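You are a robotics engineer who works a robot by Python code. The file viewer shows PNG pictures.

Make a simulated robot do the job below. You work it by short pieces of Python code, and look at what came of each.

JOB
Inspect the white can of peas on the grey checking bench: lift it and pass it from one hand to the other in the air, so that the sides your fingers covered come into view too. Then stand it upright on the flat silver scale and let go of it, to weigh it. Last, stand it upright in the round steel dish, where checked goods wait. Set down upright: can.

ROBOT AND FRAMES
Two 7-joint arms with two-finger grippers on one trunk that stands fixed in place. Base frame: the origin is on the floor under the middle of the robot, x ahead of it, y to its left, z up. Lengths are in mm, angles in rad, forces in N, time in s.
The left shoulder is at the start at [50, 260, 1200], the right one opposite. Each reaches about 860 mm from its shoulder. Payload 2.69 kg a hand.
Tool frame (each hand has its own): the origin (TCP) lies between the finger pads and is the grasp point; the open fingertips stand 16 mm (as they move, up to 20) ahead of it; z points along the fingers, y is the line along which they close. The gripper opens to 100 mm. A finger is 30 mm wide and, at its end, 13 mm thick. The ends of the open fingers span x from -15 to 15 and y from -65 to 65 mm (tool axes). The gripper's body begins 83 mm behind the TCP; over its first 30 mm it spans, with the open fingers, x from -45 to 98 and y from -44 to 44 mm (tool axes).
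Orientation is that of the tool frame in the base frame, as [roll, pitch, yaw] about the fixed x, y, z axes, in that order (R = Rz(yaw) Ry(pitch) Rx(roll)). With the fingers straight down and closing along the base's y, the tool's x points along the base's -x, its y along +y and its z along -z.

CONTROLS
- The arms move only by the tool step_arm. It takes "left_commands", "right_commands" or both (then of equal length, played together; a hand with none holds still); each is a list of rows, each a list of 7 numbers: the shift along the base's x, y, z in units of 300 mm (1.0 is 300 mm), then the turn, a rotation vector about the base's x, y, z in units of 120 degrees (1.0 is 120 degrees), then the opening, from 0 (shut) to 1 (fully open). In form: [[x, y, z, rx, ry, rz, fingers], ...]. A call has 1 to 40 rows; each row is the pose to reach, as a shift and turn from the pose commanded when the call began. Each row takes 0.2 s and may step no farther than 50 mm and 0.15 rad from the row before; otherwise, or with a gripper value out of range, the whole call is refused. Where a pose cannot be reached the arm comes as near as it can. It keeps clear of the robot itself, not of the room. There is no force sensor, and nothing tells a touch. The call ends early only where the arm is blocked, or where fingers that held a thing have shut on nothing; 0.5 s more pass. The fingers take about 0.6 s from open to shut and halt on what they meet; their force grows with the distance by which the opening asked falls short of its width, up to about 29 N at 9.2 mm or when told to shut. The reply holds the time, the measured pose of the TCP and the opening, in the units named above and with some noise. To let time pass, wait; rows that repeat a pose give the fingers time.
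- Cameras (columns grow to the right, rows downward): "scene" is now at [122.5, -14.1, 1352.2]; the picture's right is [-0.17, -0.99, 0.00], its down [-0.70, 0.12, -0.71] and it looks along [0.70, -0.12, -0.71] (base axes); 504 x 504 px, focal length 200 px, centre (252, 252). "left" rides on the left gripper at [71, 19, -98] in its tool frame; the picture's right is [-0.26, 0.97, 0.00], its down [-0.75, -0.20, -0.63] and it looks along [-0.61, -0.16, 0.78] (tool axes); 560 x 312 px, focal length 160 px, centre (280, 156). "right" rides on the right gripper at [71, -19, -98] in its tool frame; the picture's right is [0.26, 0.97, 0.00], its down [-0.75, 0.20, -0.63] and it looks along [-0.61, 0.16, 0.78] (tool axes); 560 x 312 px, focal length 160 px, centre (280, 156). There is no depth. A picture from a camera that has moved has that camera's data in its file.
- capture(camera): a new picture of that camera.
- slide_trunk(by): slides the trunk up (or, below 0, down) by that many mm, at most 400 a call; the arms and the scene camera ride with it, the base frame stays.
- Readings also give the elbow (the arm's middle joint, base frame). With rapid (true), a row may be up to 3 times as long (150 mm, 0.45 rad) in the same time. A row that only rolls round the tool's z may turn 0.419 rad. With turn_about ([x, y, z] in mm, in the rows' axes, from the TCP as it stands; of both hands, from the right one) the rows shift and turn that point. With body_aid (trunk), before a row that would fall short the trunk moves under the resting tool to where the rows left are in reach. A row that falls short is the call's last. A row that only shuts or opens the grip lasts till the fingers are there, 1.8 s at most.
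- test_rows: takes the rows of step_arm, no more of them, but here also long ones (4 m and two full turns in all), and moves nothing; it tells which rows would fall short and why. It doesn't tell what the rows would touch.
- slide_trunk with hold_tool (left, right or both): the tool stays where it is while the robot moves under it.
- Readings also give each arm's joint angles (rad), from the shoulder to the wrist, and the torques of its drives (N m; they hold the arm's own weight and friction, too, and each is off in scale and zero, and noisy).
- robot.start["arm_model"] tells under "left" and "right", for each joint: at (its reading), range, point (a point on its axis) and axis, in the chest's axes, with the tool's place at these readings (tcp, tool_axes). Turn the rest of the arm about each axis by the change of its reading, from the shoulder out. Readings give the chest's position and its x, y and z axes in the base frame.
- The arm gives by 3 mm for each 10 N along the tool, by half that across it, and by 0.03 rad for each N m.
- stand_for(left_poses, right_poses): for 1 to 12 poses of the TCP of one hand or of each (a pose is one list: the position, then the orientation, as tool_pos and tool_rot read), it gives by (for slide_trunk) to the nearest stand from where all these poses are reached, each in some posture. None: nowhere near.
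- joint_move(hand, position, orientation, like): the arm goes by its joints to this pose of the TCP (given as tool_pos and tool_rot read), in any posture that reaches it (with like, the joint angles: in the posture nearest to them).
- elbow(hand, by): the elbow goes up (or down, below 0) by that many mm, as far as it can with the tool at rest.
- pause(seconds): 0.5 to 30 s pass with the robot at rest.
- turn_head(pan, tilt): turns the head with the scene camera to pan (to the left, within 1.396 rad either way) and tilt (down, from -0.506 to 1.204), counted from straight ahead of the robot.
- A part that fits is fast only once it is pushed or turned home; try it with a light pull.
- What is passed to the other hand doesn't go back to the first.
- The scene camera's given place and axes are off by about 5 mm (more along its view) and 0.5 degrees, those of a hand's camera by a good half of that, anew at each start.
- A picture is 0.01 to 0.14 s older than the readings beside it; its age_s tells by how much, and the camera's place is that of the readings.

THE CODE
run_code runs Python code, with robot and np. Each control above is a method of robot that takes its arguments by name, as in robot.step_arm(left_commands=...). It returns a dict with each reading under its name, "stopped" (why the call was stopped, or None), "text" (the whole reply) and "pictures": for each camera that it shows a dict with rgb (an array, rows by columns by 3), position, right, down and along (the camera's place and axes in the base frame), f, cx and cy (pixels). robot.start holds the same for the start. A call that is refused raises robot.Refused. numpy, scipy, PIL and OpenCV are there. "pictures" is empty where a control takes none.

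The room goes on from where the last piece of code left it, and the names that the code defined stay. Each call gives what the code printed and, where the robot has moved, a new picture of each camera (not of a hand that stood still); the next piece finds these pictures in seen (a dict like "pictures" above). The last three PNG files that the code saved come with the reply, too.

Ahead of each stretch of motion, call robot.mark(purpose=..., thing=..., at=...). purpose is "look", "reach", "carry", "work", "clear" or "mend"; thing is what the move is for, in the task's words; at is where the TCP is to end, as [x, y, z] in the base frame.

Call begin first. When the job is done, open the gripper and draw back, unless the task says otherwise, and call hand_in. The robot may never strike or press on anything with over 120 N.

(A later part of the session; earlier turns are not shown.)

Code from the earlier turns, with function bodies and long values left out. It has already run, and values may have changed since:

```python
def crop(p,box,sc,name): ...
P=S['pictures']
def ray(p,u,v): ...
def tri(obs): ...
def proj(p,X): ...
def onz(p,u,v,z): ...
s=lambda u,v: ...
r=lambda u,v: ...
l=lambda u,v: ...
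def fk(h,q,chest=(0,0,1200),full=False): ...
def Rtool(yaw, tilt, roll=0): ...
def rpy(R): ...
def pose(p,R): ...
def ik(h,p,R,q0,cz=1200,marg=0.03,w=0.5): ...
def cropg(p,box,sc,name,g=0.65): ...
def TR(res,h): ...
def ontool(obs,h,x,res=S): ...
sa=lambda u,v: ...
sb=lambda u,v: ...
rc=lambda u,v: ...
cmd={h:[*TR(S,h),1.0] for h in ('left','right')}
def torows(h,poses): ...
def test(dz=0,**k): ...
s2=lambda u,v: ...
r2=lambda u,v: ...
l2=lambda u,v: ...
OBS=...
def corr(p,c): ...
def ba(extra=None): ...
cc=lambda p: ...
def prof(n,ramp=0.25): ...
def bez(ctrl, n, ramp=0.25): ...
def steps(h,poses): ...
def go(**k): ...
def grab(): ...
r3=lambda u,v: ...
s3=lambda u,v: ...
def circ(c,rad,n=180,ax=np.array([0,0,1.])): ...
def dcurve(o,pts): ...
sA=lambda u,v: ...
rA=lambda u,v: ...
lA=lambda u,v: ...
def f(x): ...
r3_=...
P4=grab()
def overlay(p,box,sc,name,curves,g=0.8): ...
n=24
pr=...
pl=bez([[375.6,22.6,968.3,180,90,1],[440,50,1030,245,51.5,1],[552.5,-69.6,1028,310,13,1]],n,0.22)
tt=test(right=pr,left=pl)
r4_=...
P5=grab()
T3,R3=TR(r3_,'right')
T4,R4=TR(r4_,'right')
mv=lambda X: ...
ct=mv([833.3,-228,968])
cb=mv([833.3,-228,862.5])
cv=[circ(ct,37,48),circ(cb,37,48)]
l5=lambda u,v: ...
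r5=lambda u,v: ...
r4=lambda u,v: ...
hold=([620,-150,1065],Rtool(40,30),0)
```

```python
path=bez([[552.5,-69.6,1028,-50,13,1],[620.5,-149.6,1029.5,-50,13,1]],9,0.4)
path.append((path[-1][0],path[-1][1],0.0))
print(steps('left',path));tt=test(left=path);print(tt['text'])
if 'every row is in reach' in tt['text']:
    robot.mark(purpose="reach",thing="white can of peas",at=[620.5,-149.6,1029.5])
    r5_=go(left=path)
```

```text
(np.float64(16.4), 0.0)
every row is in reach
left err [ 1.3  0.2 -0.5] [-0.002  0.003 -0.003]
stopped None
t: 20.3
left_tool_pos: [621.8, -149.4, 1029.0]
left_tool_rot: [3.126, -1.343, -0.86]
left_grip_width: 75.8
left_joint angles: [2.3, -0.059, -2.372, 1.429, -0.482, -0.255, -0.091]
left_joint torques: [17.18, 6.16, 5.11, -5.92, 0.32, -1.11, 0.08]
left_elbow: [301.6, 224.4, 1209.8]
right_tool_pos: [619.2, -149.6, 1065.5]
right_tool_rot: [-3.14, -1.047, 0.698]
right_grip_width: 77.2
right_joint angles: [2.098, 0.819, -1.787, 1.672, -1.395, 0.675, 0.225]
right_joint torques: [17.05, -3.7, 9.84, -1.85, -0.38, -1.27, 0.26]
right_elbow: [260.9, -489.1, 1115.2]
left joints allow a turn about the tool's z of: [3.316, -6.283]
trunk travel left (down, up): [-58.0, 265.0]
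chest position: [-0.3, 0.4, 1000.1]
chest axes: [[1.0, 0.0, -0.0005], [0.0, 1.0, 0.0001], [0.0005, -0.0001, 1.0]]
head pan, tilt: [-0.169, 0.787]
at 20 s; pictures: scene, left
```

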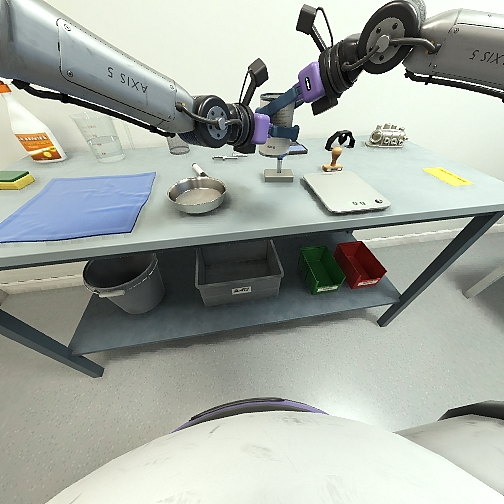

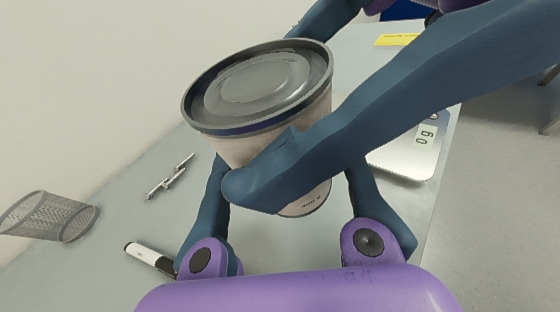

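```python
P6=grab()
g=0.94
d=np.array([-np.cos(np.radians(40))*np.cos(np.radians(37)),-np.sin(np.radians(40))*np.cos(np.radians(37)),np.sin(np.radians(37))])
p0=np.array([620,-150,1065.])
path=[(p0,Rtool(40,30),g)]+bez([[*p0,40,30,g],[*(p0+70*d),40,30,g],[*(p0+140*d),40,30,g],[*(p0+200*d),40,30,g],[460,-480,1130,20,30,g]],17,0.3)
for p,R,_ in path[:10]: print((Rtool(40,0).T@(p-p0)).round(1))
print(steps('right',path));tt=test(right=path);print(tt['text'])
if 'every row is in reach' in tt['text']:
    robot.mark(purpose="clear",thing="white can of peas",at=[460,-480,1130])
    r6_=go(right=path)
    c=robot.capture(camera='left');P7={'left':dict(c['pictures']['left'],name='left')}
    cv=[circ([621.5,-149.3,1088.3],37,48),circ([621.5,-149.3,982.3],37,48)]
    overlay(P7['left'],(150,20,400,240),5,'a.png',cv);overlay(P6['left'],(150,20,400,240),5,'b.png',cv)
```

```text
[0. 0. 0.]
[ 1.9  0.  -2.6]
[  7.6   0.  -10. ]
[ 16.3   0.  -21.7]
[ 27.3   0.1 -36.4]
[ 39.3   0.5 -53. ]
[ 51.1   1.4 -70.1]
[ 62.1   3.4 -87.9]
[  71.9    6.9 -106.8]
[  80.2   12.5 -127.2]
(np.float64(44.0), 0.061)
every row is in reach
right err [ 0.   0.1 -0.9] [0.004 0.001 0.003]
stopped None
t: 24.8
left_tool_pos: [622.2, -149.4, 1028.5]
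left_tool_rot: [3.122, -1.342, -0.859]
left_grip_width: 75.8
left_joint angles: [2.299, -0.059, -2.37, 1.428, -0.483, -0.255, -0.091]
left_joint torques: [19.35, 6.69, 6.56, -6.3, 0.07, -1.61, 0.02]
left_elbow: [306.5, 228.7, 1205.9]
right_tool_pos: [460.0, -479.9, 1129.1]
right_tool_rot: [-3.134, -1.048, 0.345]
right_grip_width: 94.2
right_joint angles: [2.32, 1.574, -1.557, 1.791, -1.318, 1.262, -0.04]
right_joint torques: [5.98, -9.69, 6.65, 0.35, -0.33, -0.82, 0.08]
right_elbow: [63.7, -589.0, 1013.1]
right joints allow a turn about the tool's z of: [2.967, -2.967]
trunk travel left (down, up): [-58.0, 265.0]
chest position: [-0.2, 0.2, 1000.2]
chest axes: [[1.0, 0.0, -0.0004], [0.0, 1.0, 0.0], [0.0004, 0.0, 1.0]]
head pan, tilt: [-0.169, 0.787]
at 25 s; pictures: scene, right, a.png, b.png
```

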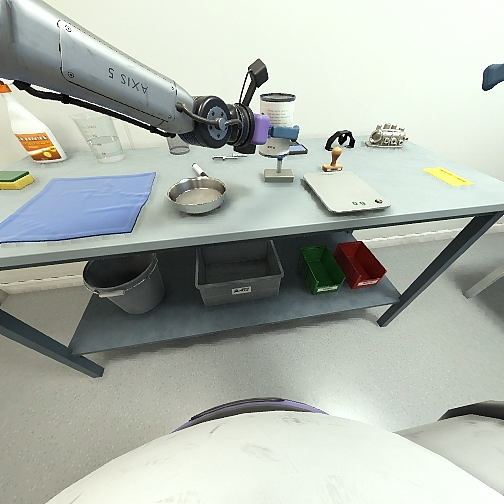

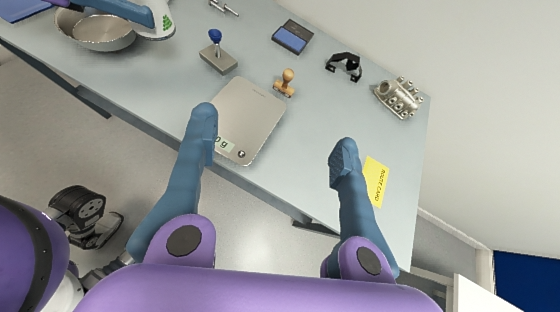

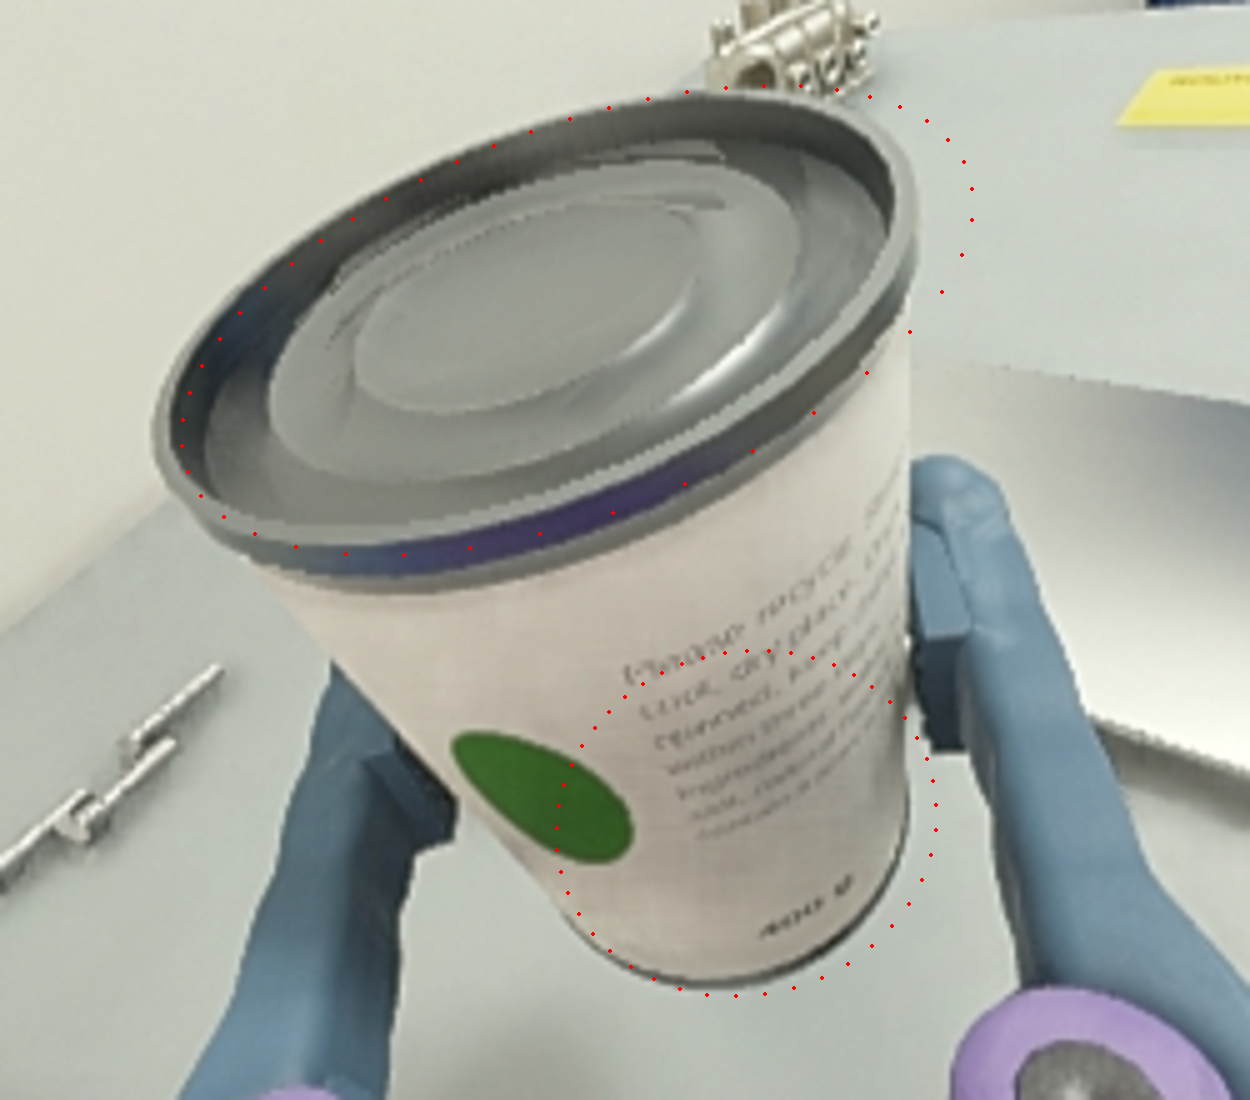

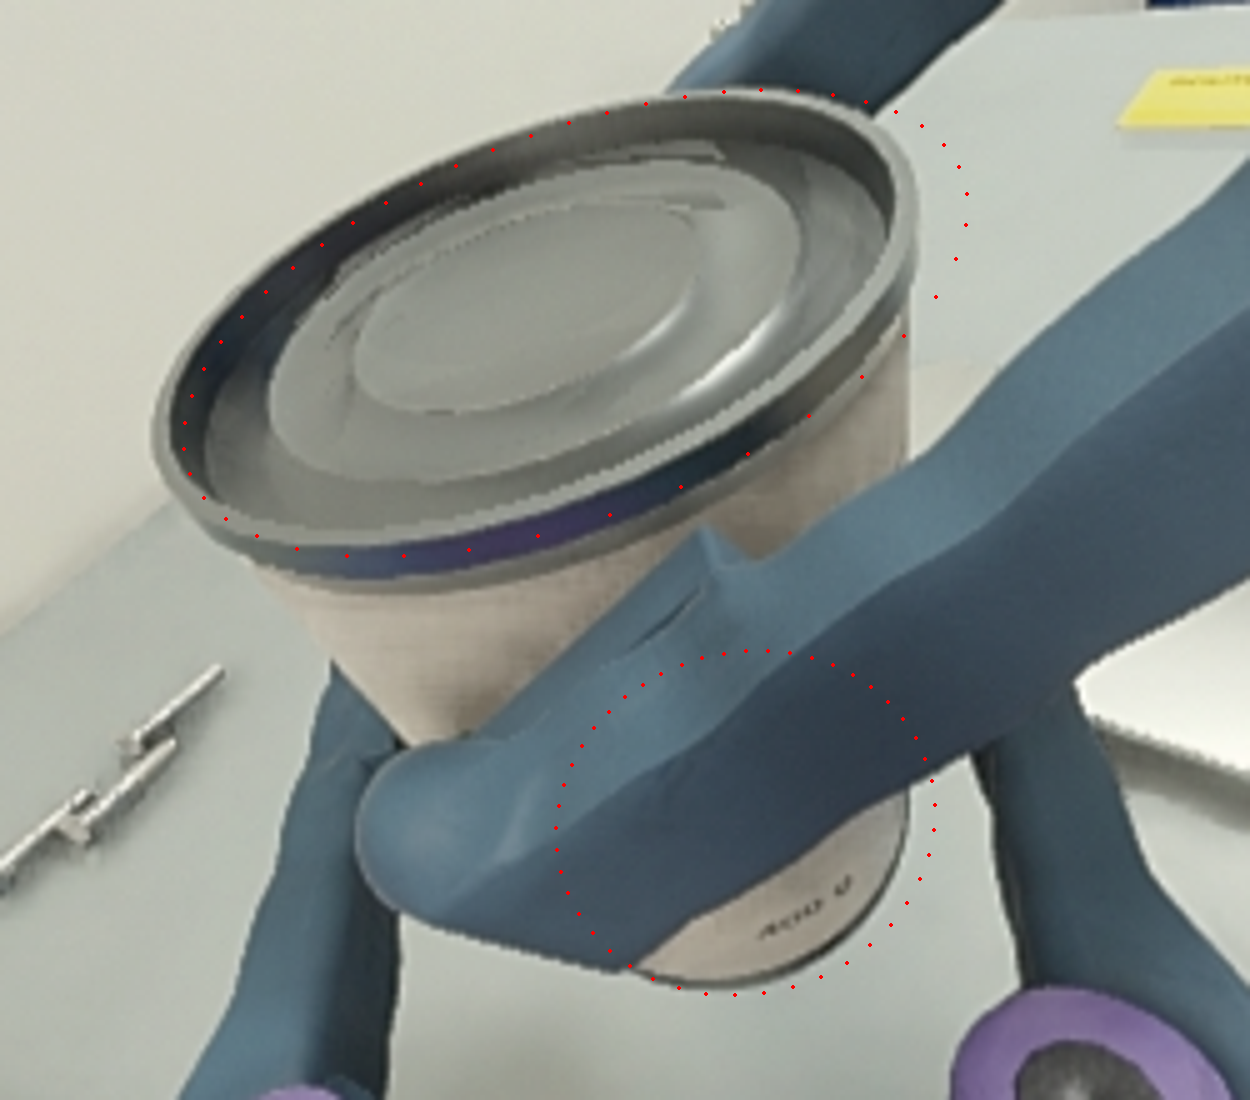

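```python
P7.update({k:v for k,v in grab().items() if k!='left'})
oc=lambda o,z:onz(cc(o[0]),o[1],o[2],z)
for n,(u,v) in dict(fl=(738,388),fr=(988,366),nr=(1158,598),nl=(866,638)).items(): print('scale s',n,oc(s(u,v),877))
for n,(u,v) in dict(fl=(463,552),nr=(125,110),nl=(525,205)).items(): print('scale r',n,oc(r(u,v),877))
tg=[591,-342]
path=bez([[620.5,-149.6,1029.5,-50,13,0],[606,-250,1025,-55,13,0],[tg[0],tg[1],990,-59,13,0],[tg[0],tg[1],945,-59,13,0],[tg[0],tg[1],925.8,-59,13,0]],17,0.35)
print(steps('left',path),[p.round().tolist() for p,_,_ in path[-6:]]);tt=test(left=path);print(tt['text'])
overlay(P7['right'],(130,0,330,180),6,'a.png',[circ([tg[0]+1,tg[1],877],37,48)])
overlay(P7['scene'],(230,70,400,220),7,'b.png',[circ([tg[0]+1,tg[1],877],37,48)]+cv)
```

```text
scale s fl [ 711.8 -272.2  877. ]
scale s fr [ 706.3 -442.5  877. ]
scale s nr [ 494.9 -436.9  877. ]
scale s nl [ 494.8 -271.2  877. ]
scale r fl [ 711.1 -269.5  877. ]
scale r nr [ 495.1 -435.1  877. ]
scale r nl [ 494.1 -271.4  877. ]
(np.float64(26.6), 0.021) [[592.0, -338.0, 949.0], [591.0, -341.0, 941.0], [591.0, -342.0, 934.0], [591.0, -342.0, 929.0], [591.0, -342.0, 927.0], [591.0, -342.0, 926.0]]
every row is in reach
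at 25 s; pictures: scene, a.png, b.png
```

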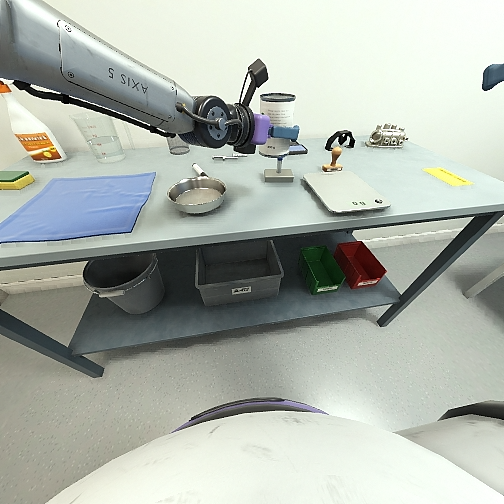

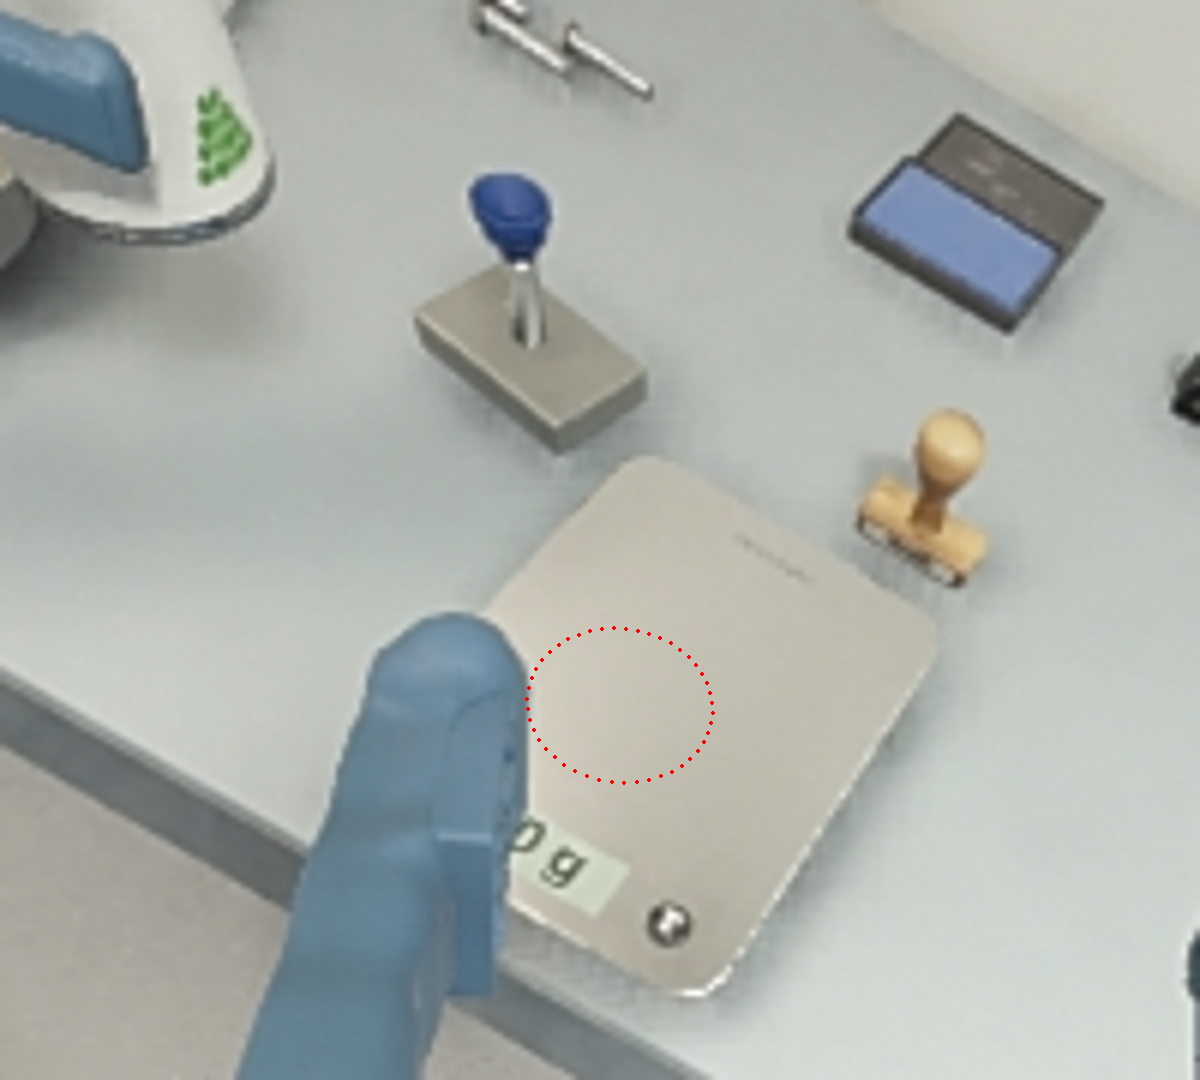

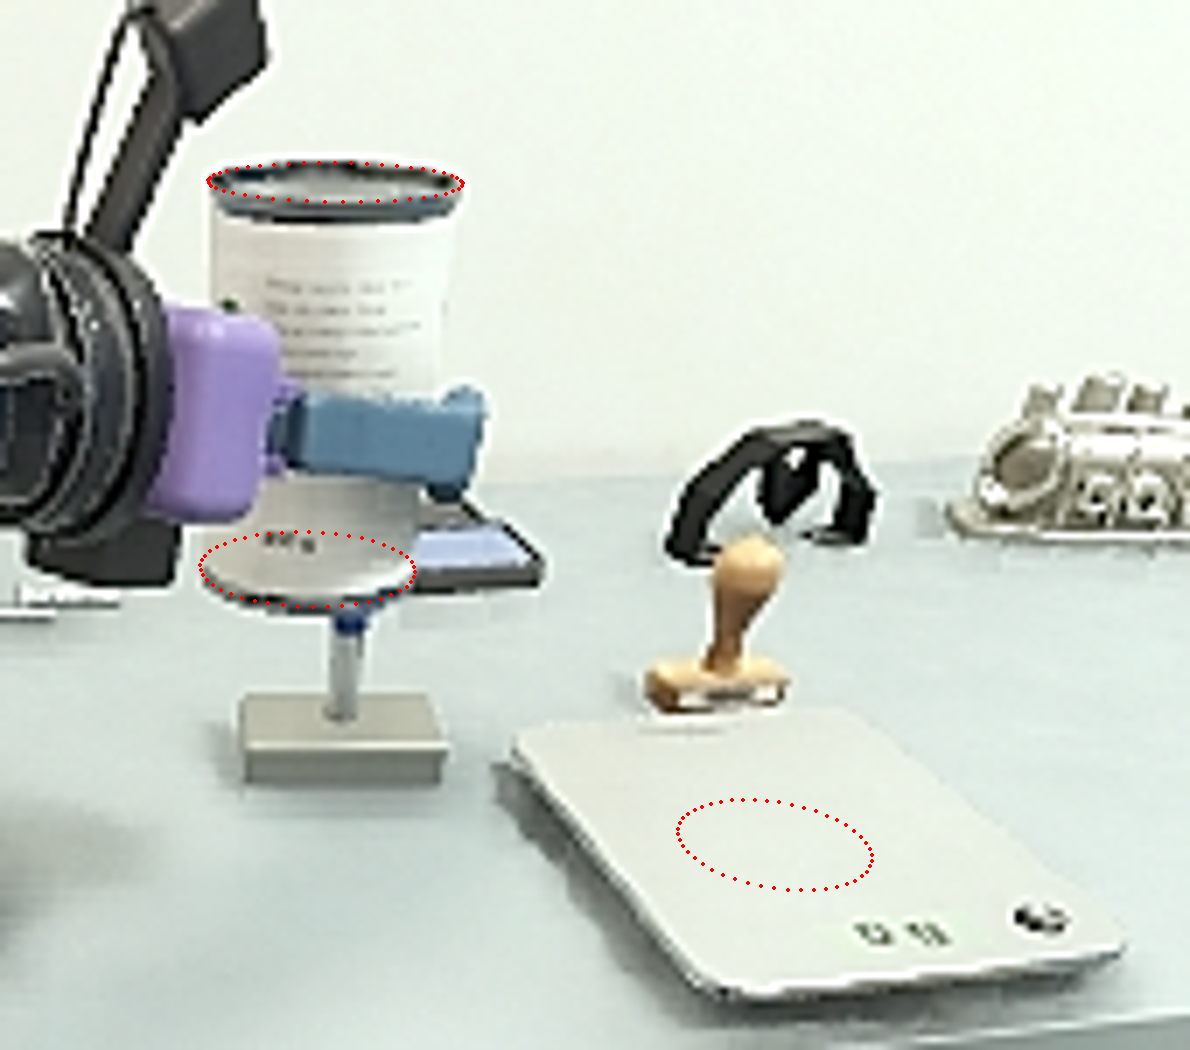

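```python
robot.mark(purpose="carry",thing="white can of peas onto the flat silver scale",at=[591,-342,925.8])
r7_=go(left=path)
def cap(n): return dict(robot.capture(camera=n)['pictures'][n],name=n)
P8={n:cap(n) for n in ('right','scene','left')}
T,R=TR(r7_,'left')
cv=[circ([T[0]+.5,T[1],877],37,48)]
overlay(P8['right'],(170,40,310,180),7,'a.png',cv)
overlay(P8['scene'],(280,120,400,220),9,'b.png',cv)
overlay(P8['left'],(150,20,560,312),3,'c.png',[])
```

```text
left err [0.1 1.8 0.8] [-0.003  0.004  0.005]
stopped None
t: 28.5
left_tool_pos: [591.1, -340.2, 926.6]
left_tool_rot: [3.12, -1.345, -1.004]
left_grip_width: 75.8
left_joint angles: [1.67, -0.405, -1.881, 0.796, 0.656, -0.136, -1.881]
left_joint torques: [16.58, 1.36, 6.11, -0.4, 0.06, 0.58, -0.03]
left_elbow: [346.1, 111.8, 1019.6]
right_tool_pos: [459.9, -479.6, 1129.3]
right_tool_rot: [-3.134, -1.048, 0.345]
right_grip_width: 94.2
right_joint angles: [2.32, 1.573, -1.557, 1.791, -1.318, 1.262, -0.038]
right_joint torques: [6.12, -10.02, 6.43, 0.37, -0.23, -0.79, 0.14]
right_elbow: [63.7, -589.0, 1013.1]
left joints allow a turn about the tool's z of: [1.222, -5.76]
trunk travel left (down, up): [-58.0, 265.0]
chest position: [-0.4, 0.2, 1000.0]
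chest axes: [[1.0, 0.0, -0.0001], [0.0, 1.0, 0.0], [0.0001, 0.0, 1.0]]
head pan, tilt: [-0.169, 0.787]
at 29 s; pictures: scene, left, a.png, b.png, c.png
```

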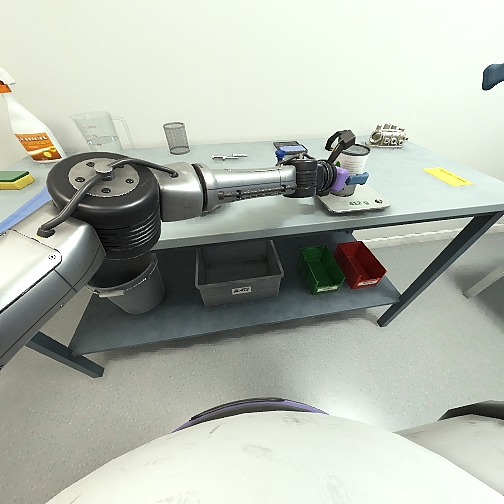

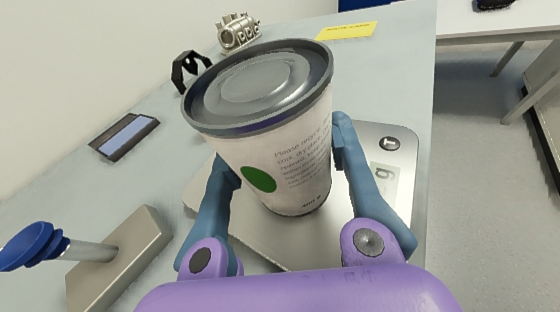

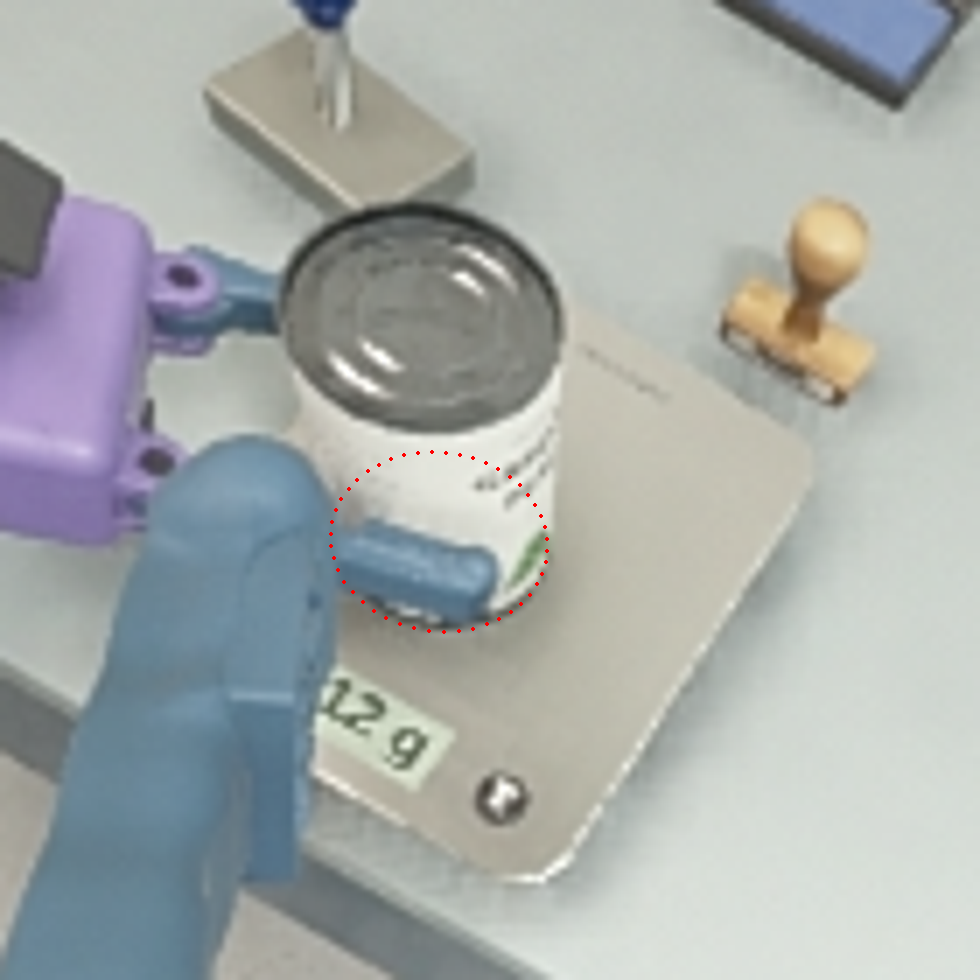

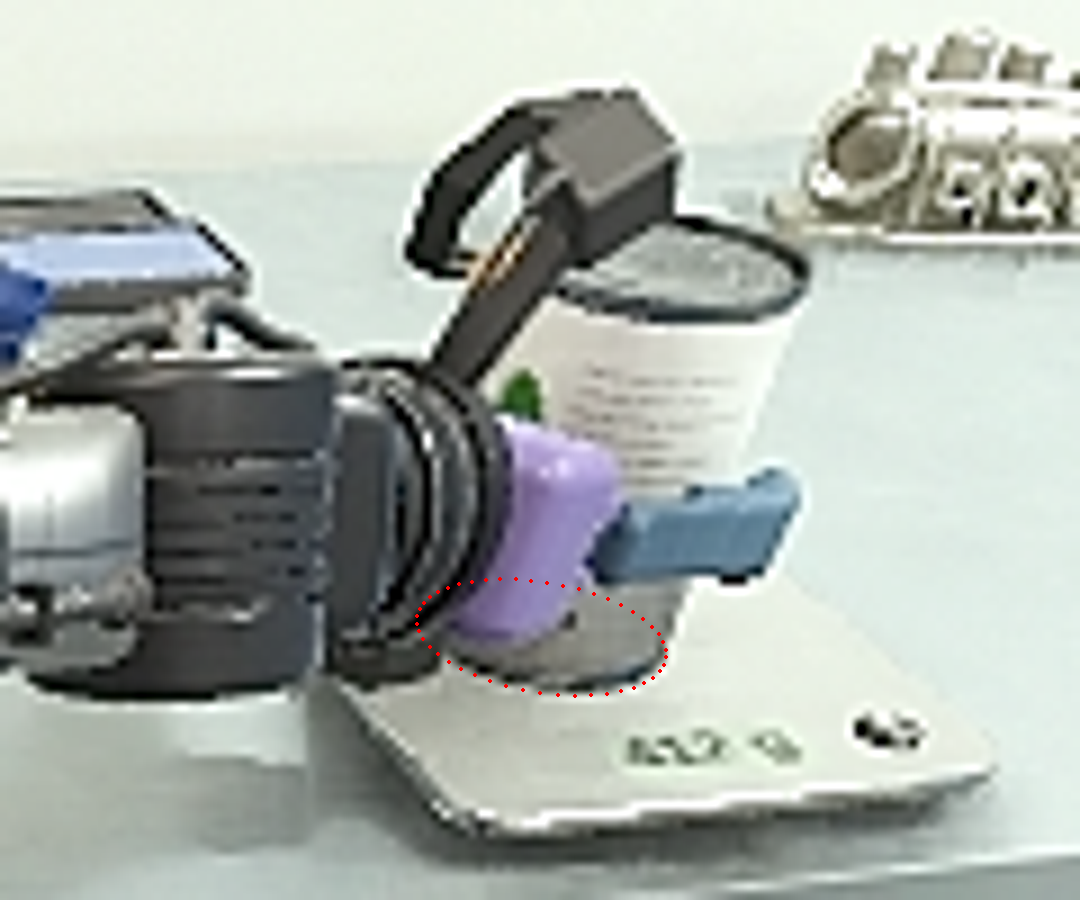

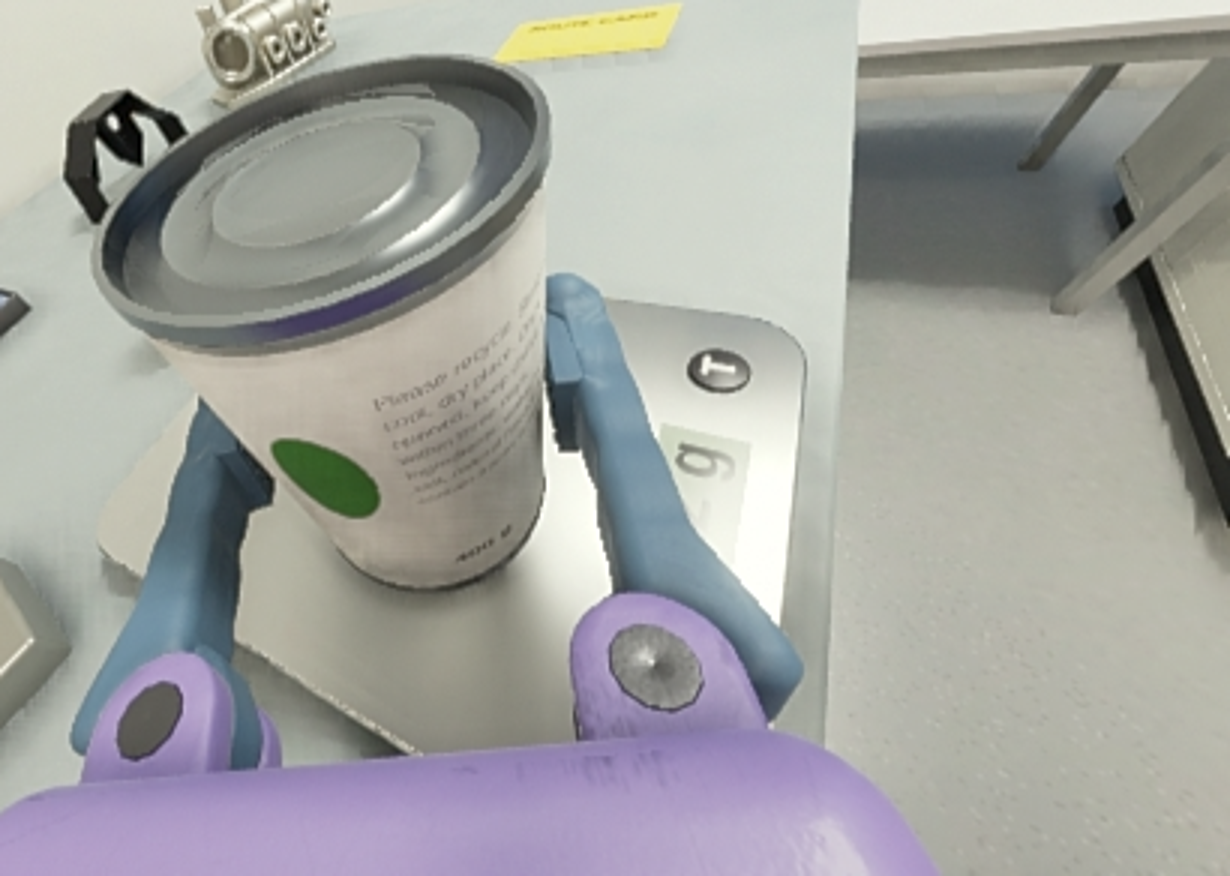

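```python
p0=cmd['left'][0].copy();hd=np.array([np.cos(np.radians(-59)),np.sin(np.radians(-59)),0])
pb=p0-68*hd+[0,0,24]
path=[(p0,Rtool(-59,13),1.0)]+bez([[*p0,-59,13,1],[*pb,-59,13,1]],6,0.4)
tt=test(left=path);print(steps('left',path),tt['text'])
if 'every row is in reach' in tt['text']:
    robot.mark(purpose="clear",thing="white can of peas on the flat silver scale",at=pb.tolist())
    r8_=go(left=path)
    robot.pause(seconds=2.0)
    P9={n:cap(n) for n in ('right','scene','left')}
    cv=[circ([591.6,-340.2,877],37,48),circ([591.6,-340.2,984],37,48)]
    overlay(P9['right'],(170,40,310,180),7,'a.png',cv)
    overlay(P9['scene'],(280,120,400,220),9,'b.png',cv)
    overlay(P9['left'],(150,0,460,250),4,'c.png',cv)
```

```text
(np.float64(16.9), 0.0) every row is in reach
left err [ 0.3  0.5 -0.4] [-0.001 -0.003 -0.001]
stopped None
t: 30.7
left_tool_pos: [556.3, -283.2, 949.4]
left_tool_rot: [-3.132, -1.346, -1.04]
left_grip_width: 99.6
left_joint angles: [1.672, -0.133, -1.714, 1.264, 0.471, -0.36, -1.841]
left_joint torques: [17.31, 1.71, 8.83, 0.21, -0.12, 0.44, 0.06]
left_elbow: [375.5, 195.7, 1030.0]
right_tool_pos: [459.8, -479.6, 1129.2]
right_tool_rot: [-3.134, -1.048, 0.345]
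right_grip_width: 94.2
right_joint angles: [2.32, 1.573, -1.557, 1.791, -1.318, 1.262, -0.038]
right_joint torques: [6.3, -10.34, 6.67, 0.19, -0.31, -0.71, 0.15]
right_elbow: [63.7, -589.0, 1013.1]
left joints allow a turn about the tool's z of: [2.793, -2.618]
trunk travel left (down, up): [-58.0, 265.0]
chest position: [-0.5, 0.2, 999.9]
chest axes: [[1.0, 0.0, 0.0001], [0.0, 1.0, 0.0], [-0.0001, 0.0, 1.0]]
head pan, tilt: [-0.169, 0.787]
at 33 s; pictures: scene, left, a.png, b.png, c.png
```

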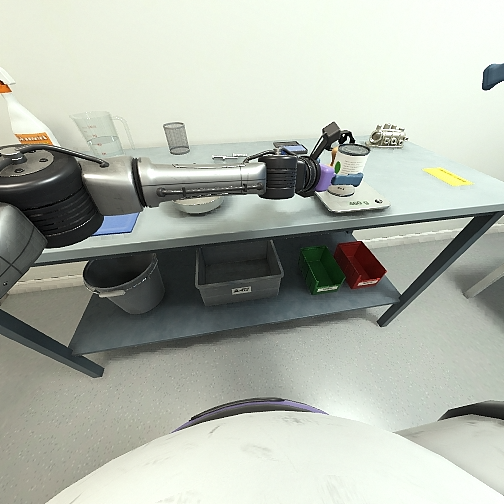

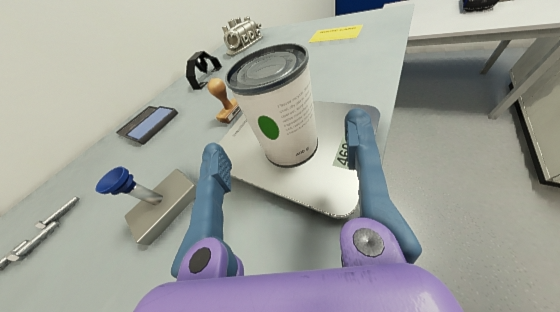

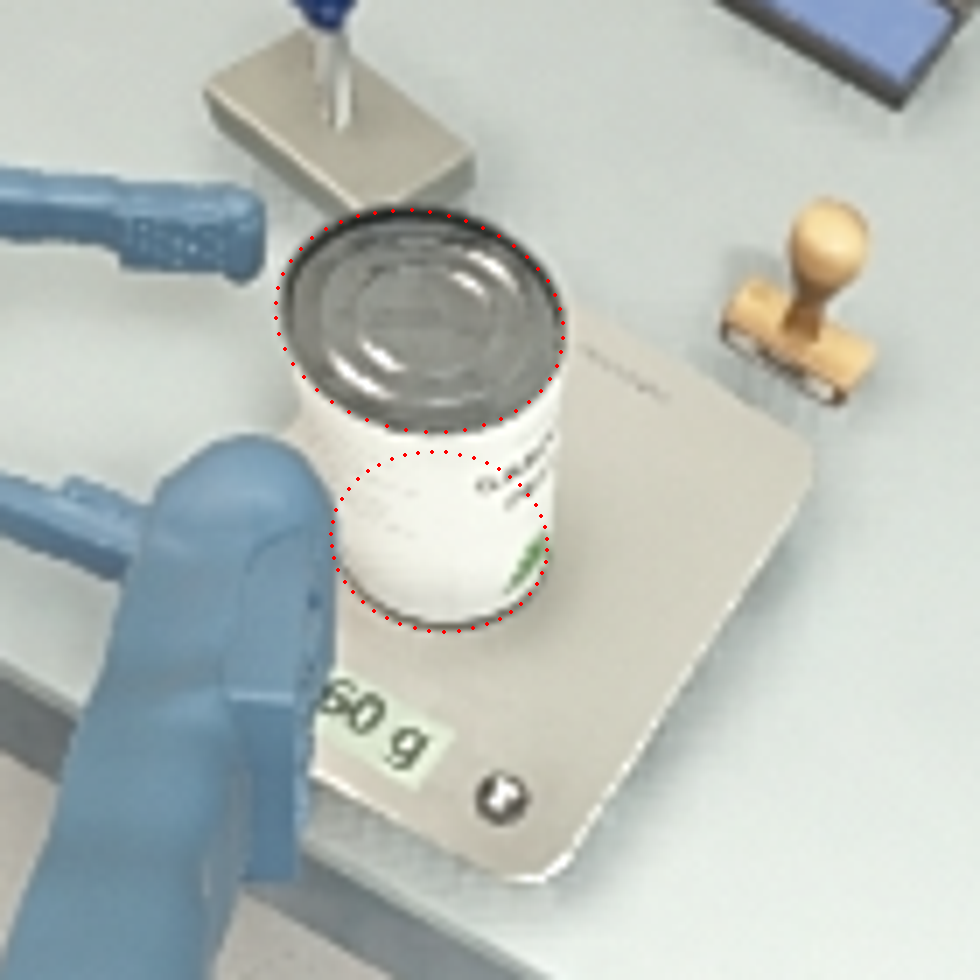

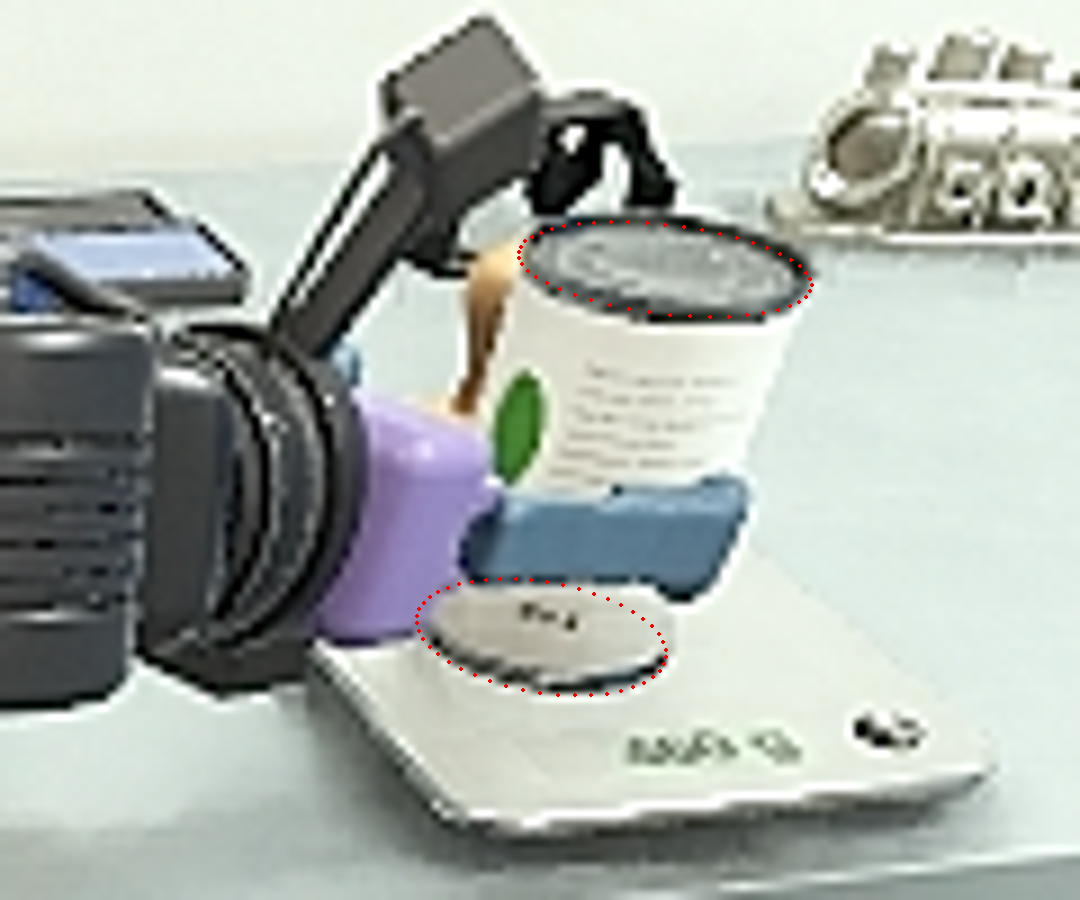

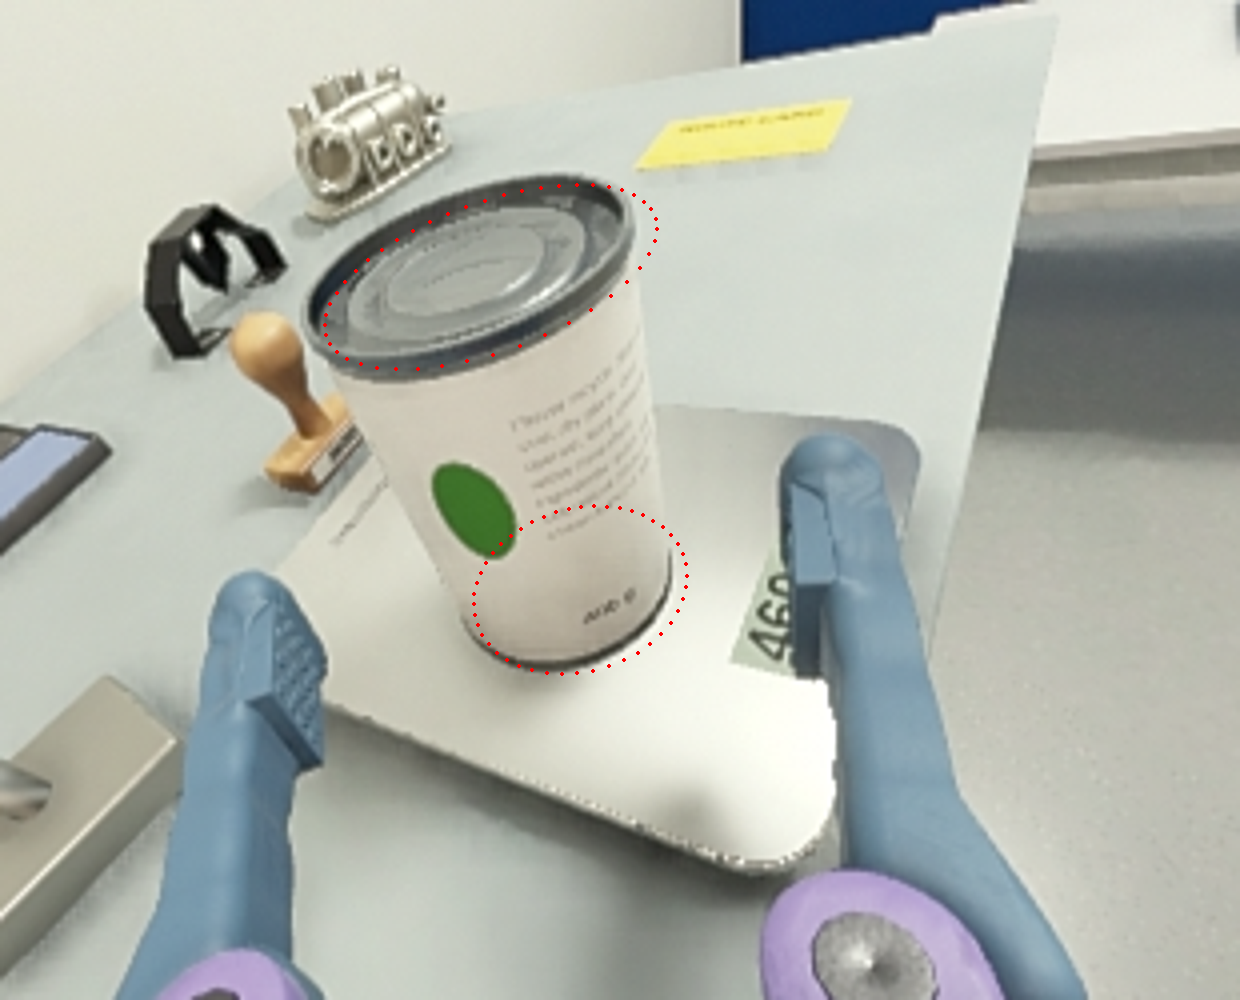

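```python
l9=lambda u,v:(P9['left'],150+u/4,v/4);r9=lambda u,v:(P9['right'],170+u/7,40+v/7);s9=lambda u,v:(P9['scene'],280+u/9,120+v/9)
r7=lambda u,v:(P7['right'],130+u/6,v/6)
OBS['can9']=[l9(466,272),r9(423,319),s9(657,270)]
OBS['button']+=[r9(501,798),(P8['left'],150+719/3,20+370/3)]
OBS['wood']+=[r9(829,241),l9(267,347)]
OBS['st_fl_t'].append(r7(415,319));OBS['st_fr_t'].append(r7(557,430));OBS['st_fr_b'].append(r7(560,455));OBS['screwR'].append(r7(653,96))
ba()
cv=[circ([619.4,47.6,874],60,48),circ([619.4,47.6,900],75,48)]
overlay(P5['right'],(130,55,245,150),9,'a.png',cv)
overlay(P7['scene'],(155,160,240,225),12,'b.png',cv)
overlay(P['left'],(275,125,350,185),14,'c.png',cv)
```

```text
scene [ 0.13 -0.1   0.09] [-3.4  1.   0.7]
right [-0.04 -0.   -0.  ] [0.7 2.1 4.7]
left [-0.21 -0.21  0.26] [-1.2 -0.6 -0.6]
cantop [ 833.3 -228.4  965.3] [1.4 0.6 1.5]
knobtop [ 731.3 -202.3  938.8] [1.4 0.8 1.4]
st_fl_t [ 713.6 -152.6  876.4] [1.5 0.7 1.5]
st_fr_t [ 695.6 -239.2  877.9] [0.9 0.6 1.4]
st_fl_b [ 713.2 -154.1  859.8] [1.6 0.8 1.6]
st_fr_b [ 697.  -239.5  860.6] [1.5 0.6 1.5]
stem [ 733.8 -202.   878.1] [2.1 0.8 1.5]
d0 [ 522.4 -345.6  877.1] [1.1 1.  1.5]
dg [ 518.3 -364.7  877.1] [1.1 1.  1.5]
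button [ 520.2 -411.   877.6] [1.  0.7 1.4]
dish [619.9  48.1 873.5] [1.  0.9 1.1]
penw [866.5  69.6 870. ] [3.7 1.2 2.2]
wood [ 763.  -400.7  921.8] [1.7 0.9 1.5]
screwR [ 943.2 -130.8  864.1] [1.5 0.7 1.4]
can9 [ 593.2 -339.6  982.8] [1.  0.7 1.4]
rms 0.3968054267276338
at 33 s; pictures: a.png, b.png, c.png
```

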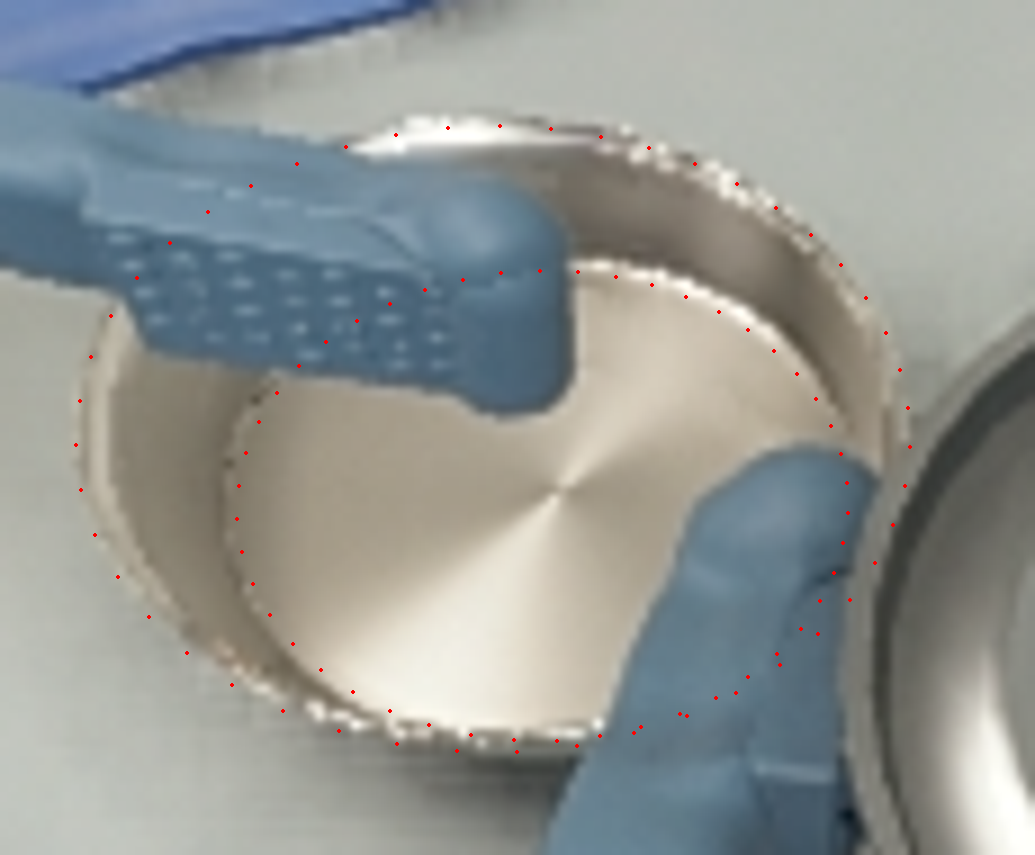

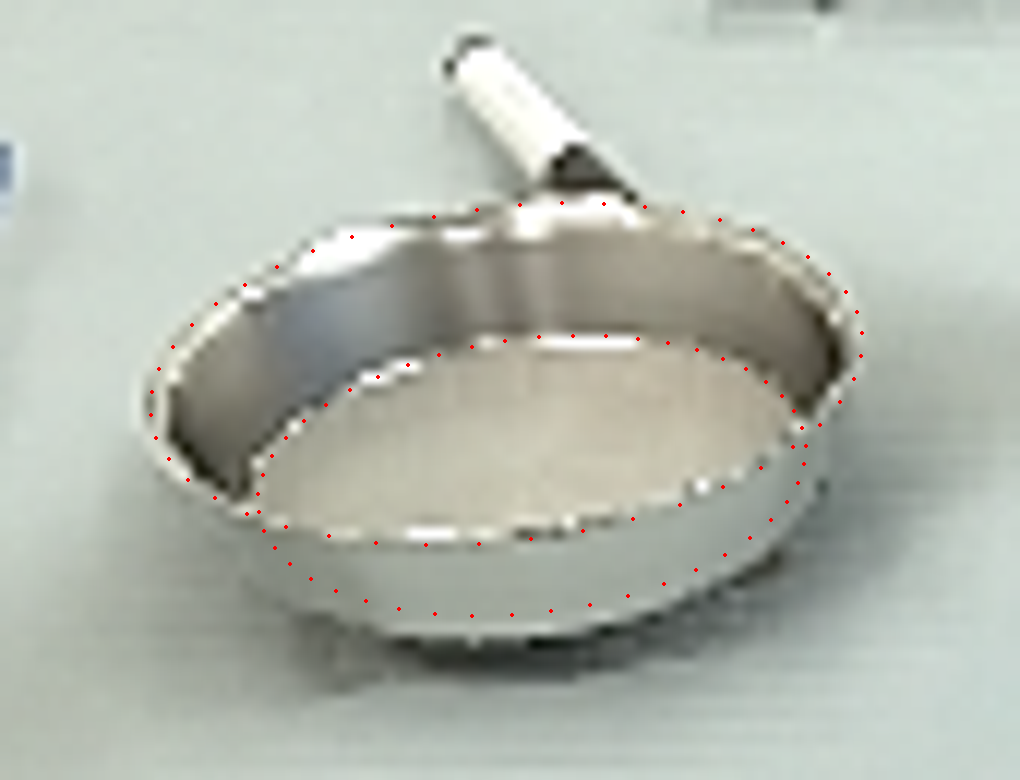

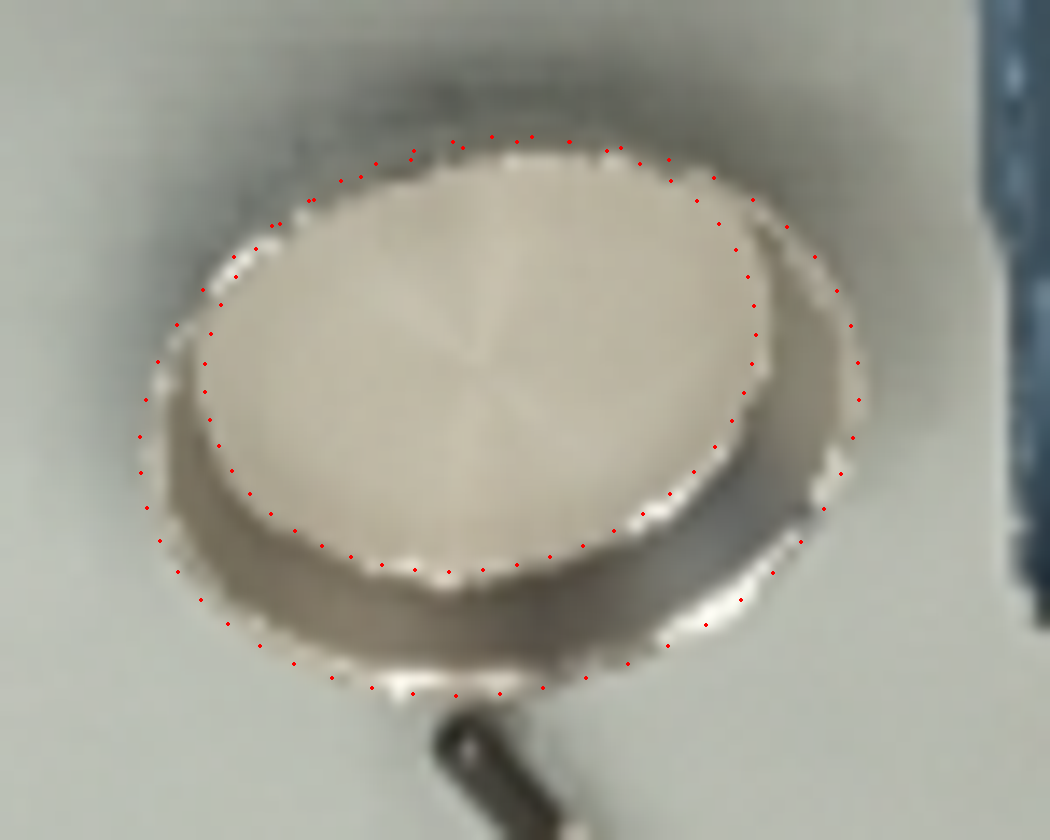

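```python
path=bez([[*cmd['left'][0],-59,13,1],[590.8,-339.3,945,-59,13,1]],7,0.4)
path.append((path[-1][0],path[-1][1],0.0))
tt=test(left=path);print(steps('left',path),tt['text'])
if 'every row is in reach' in tt['text']:
    robot.mark(purpose="reach",thing="white can of peas on the flat silver scale",at=[590.8,-339.3,945])
    r9_=go(left=path)
    P10={n:cap(n) for n in ('right','left')}
    overlay(P10['right'],(170,40,310,180),7,'a.png',[])
```

```text
(np.float64(13.2), 0.0) every row is in reach
left err [0.5 0.8 0. ] [-0.001 -0.002 -0.004]
stopped None
t: 35.5
left_tool_pos: [591.3, -338.5, 945.0]
left_tool_rot: [-3.136, -1.346, -1.039]
left_grip_width: 75.2
left_joint angles: [1.744, -0.407, -1.932, 0.812, 0.724, -0.117, -1.855]
left_joint torques: [16.41, 3.37, 6.18, -1.55, 0.02, 0.44, 0.03]
left_elbow: [342.8, 114.6, 1046.4]
right_tool_pos: [459.8, -479.5, 1129.3]
right_tool_rot: [-3.134, -1.048, 0.345]
right_grip_width: 94.2
right_joint angles: [2.32, 1.573, -1.557, 1.791, -1.318, 1.262, -0.038]
right_joint torques: [6.34, -10.02, 6.58, 0.1, -0.24, -0.77, 0.13]
right_elbow: [63.7, -589.0, 1013.1]
left joints allow a turn about the tool's z of: [1.222, -5.76]
trunk travel left (down, up): [-58.0, 265.0]
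chest position: [-0.5, 0.2, 999.9]
chest axes: [[1.0, 0.0, 0.0], [0.0, 1.0, 0.0], [0.0, 0.0, 1.0]]
head pan, tilt: [-0.169, 0.787]
at 36 s; pictures: scene, left, a.png
```

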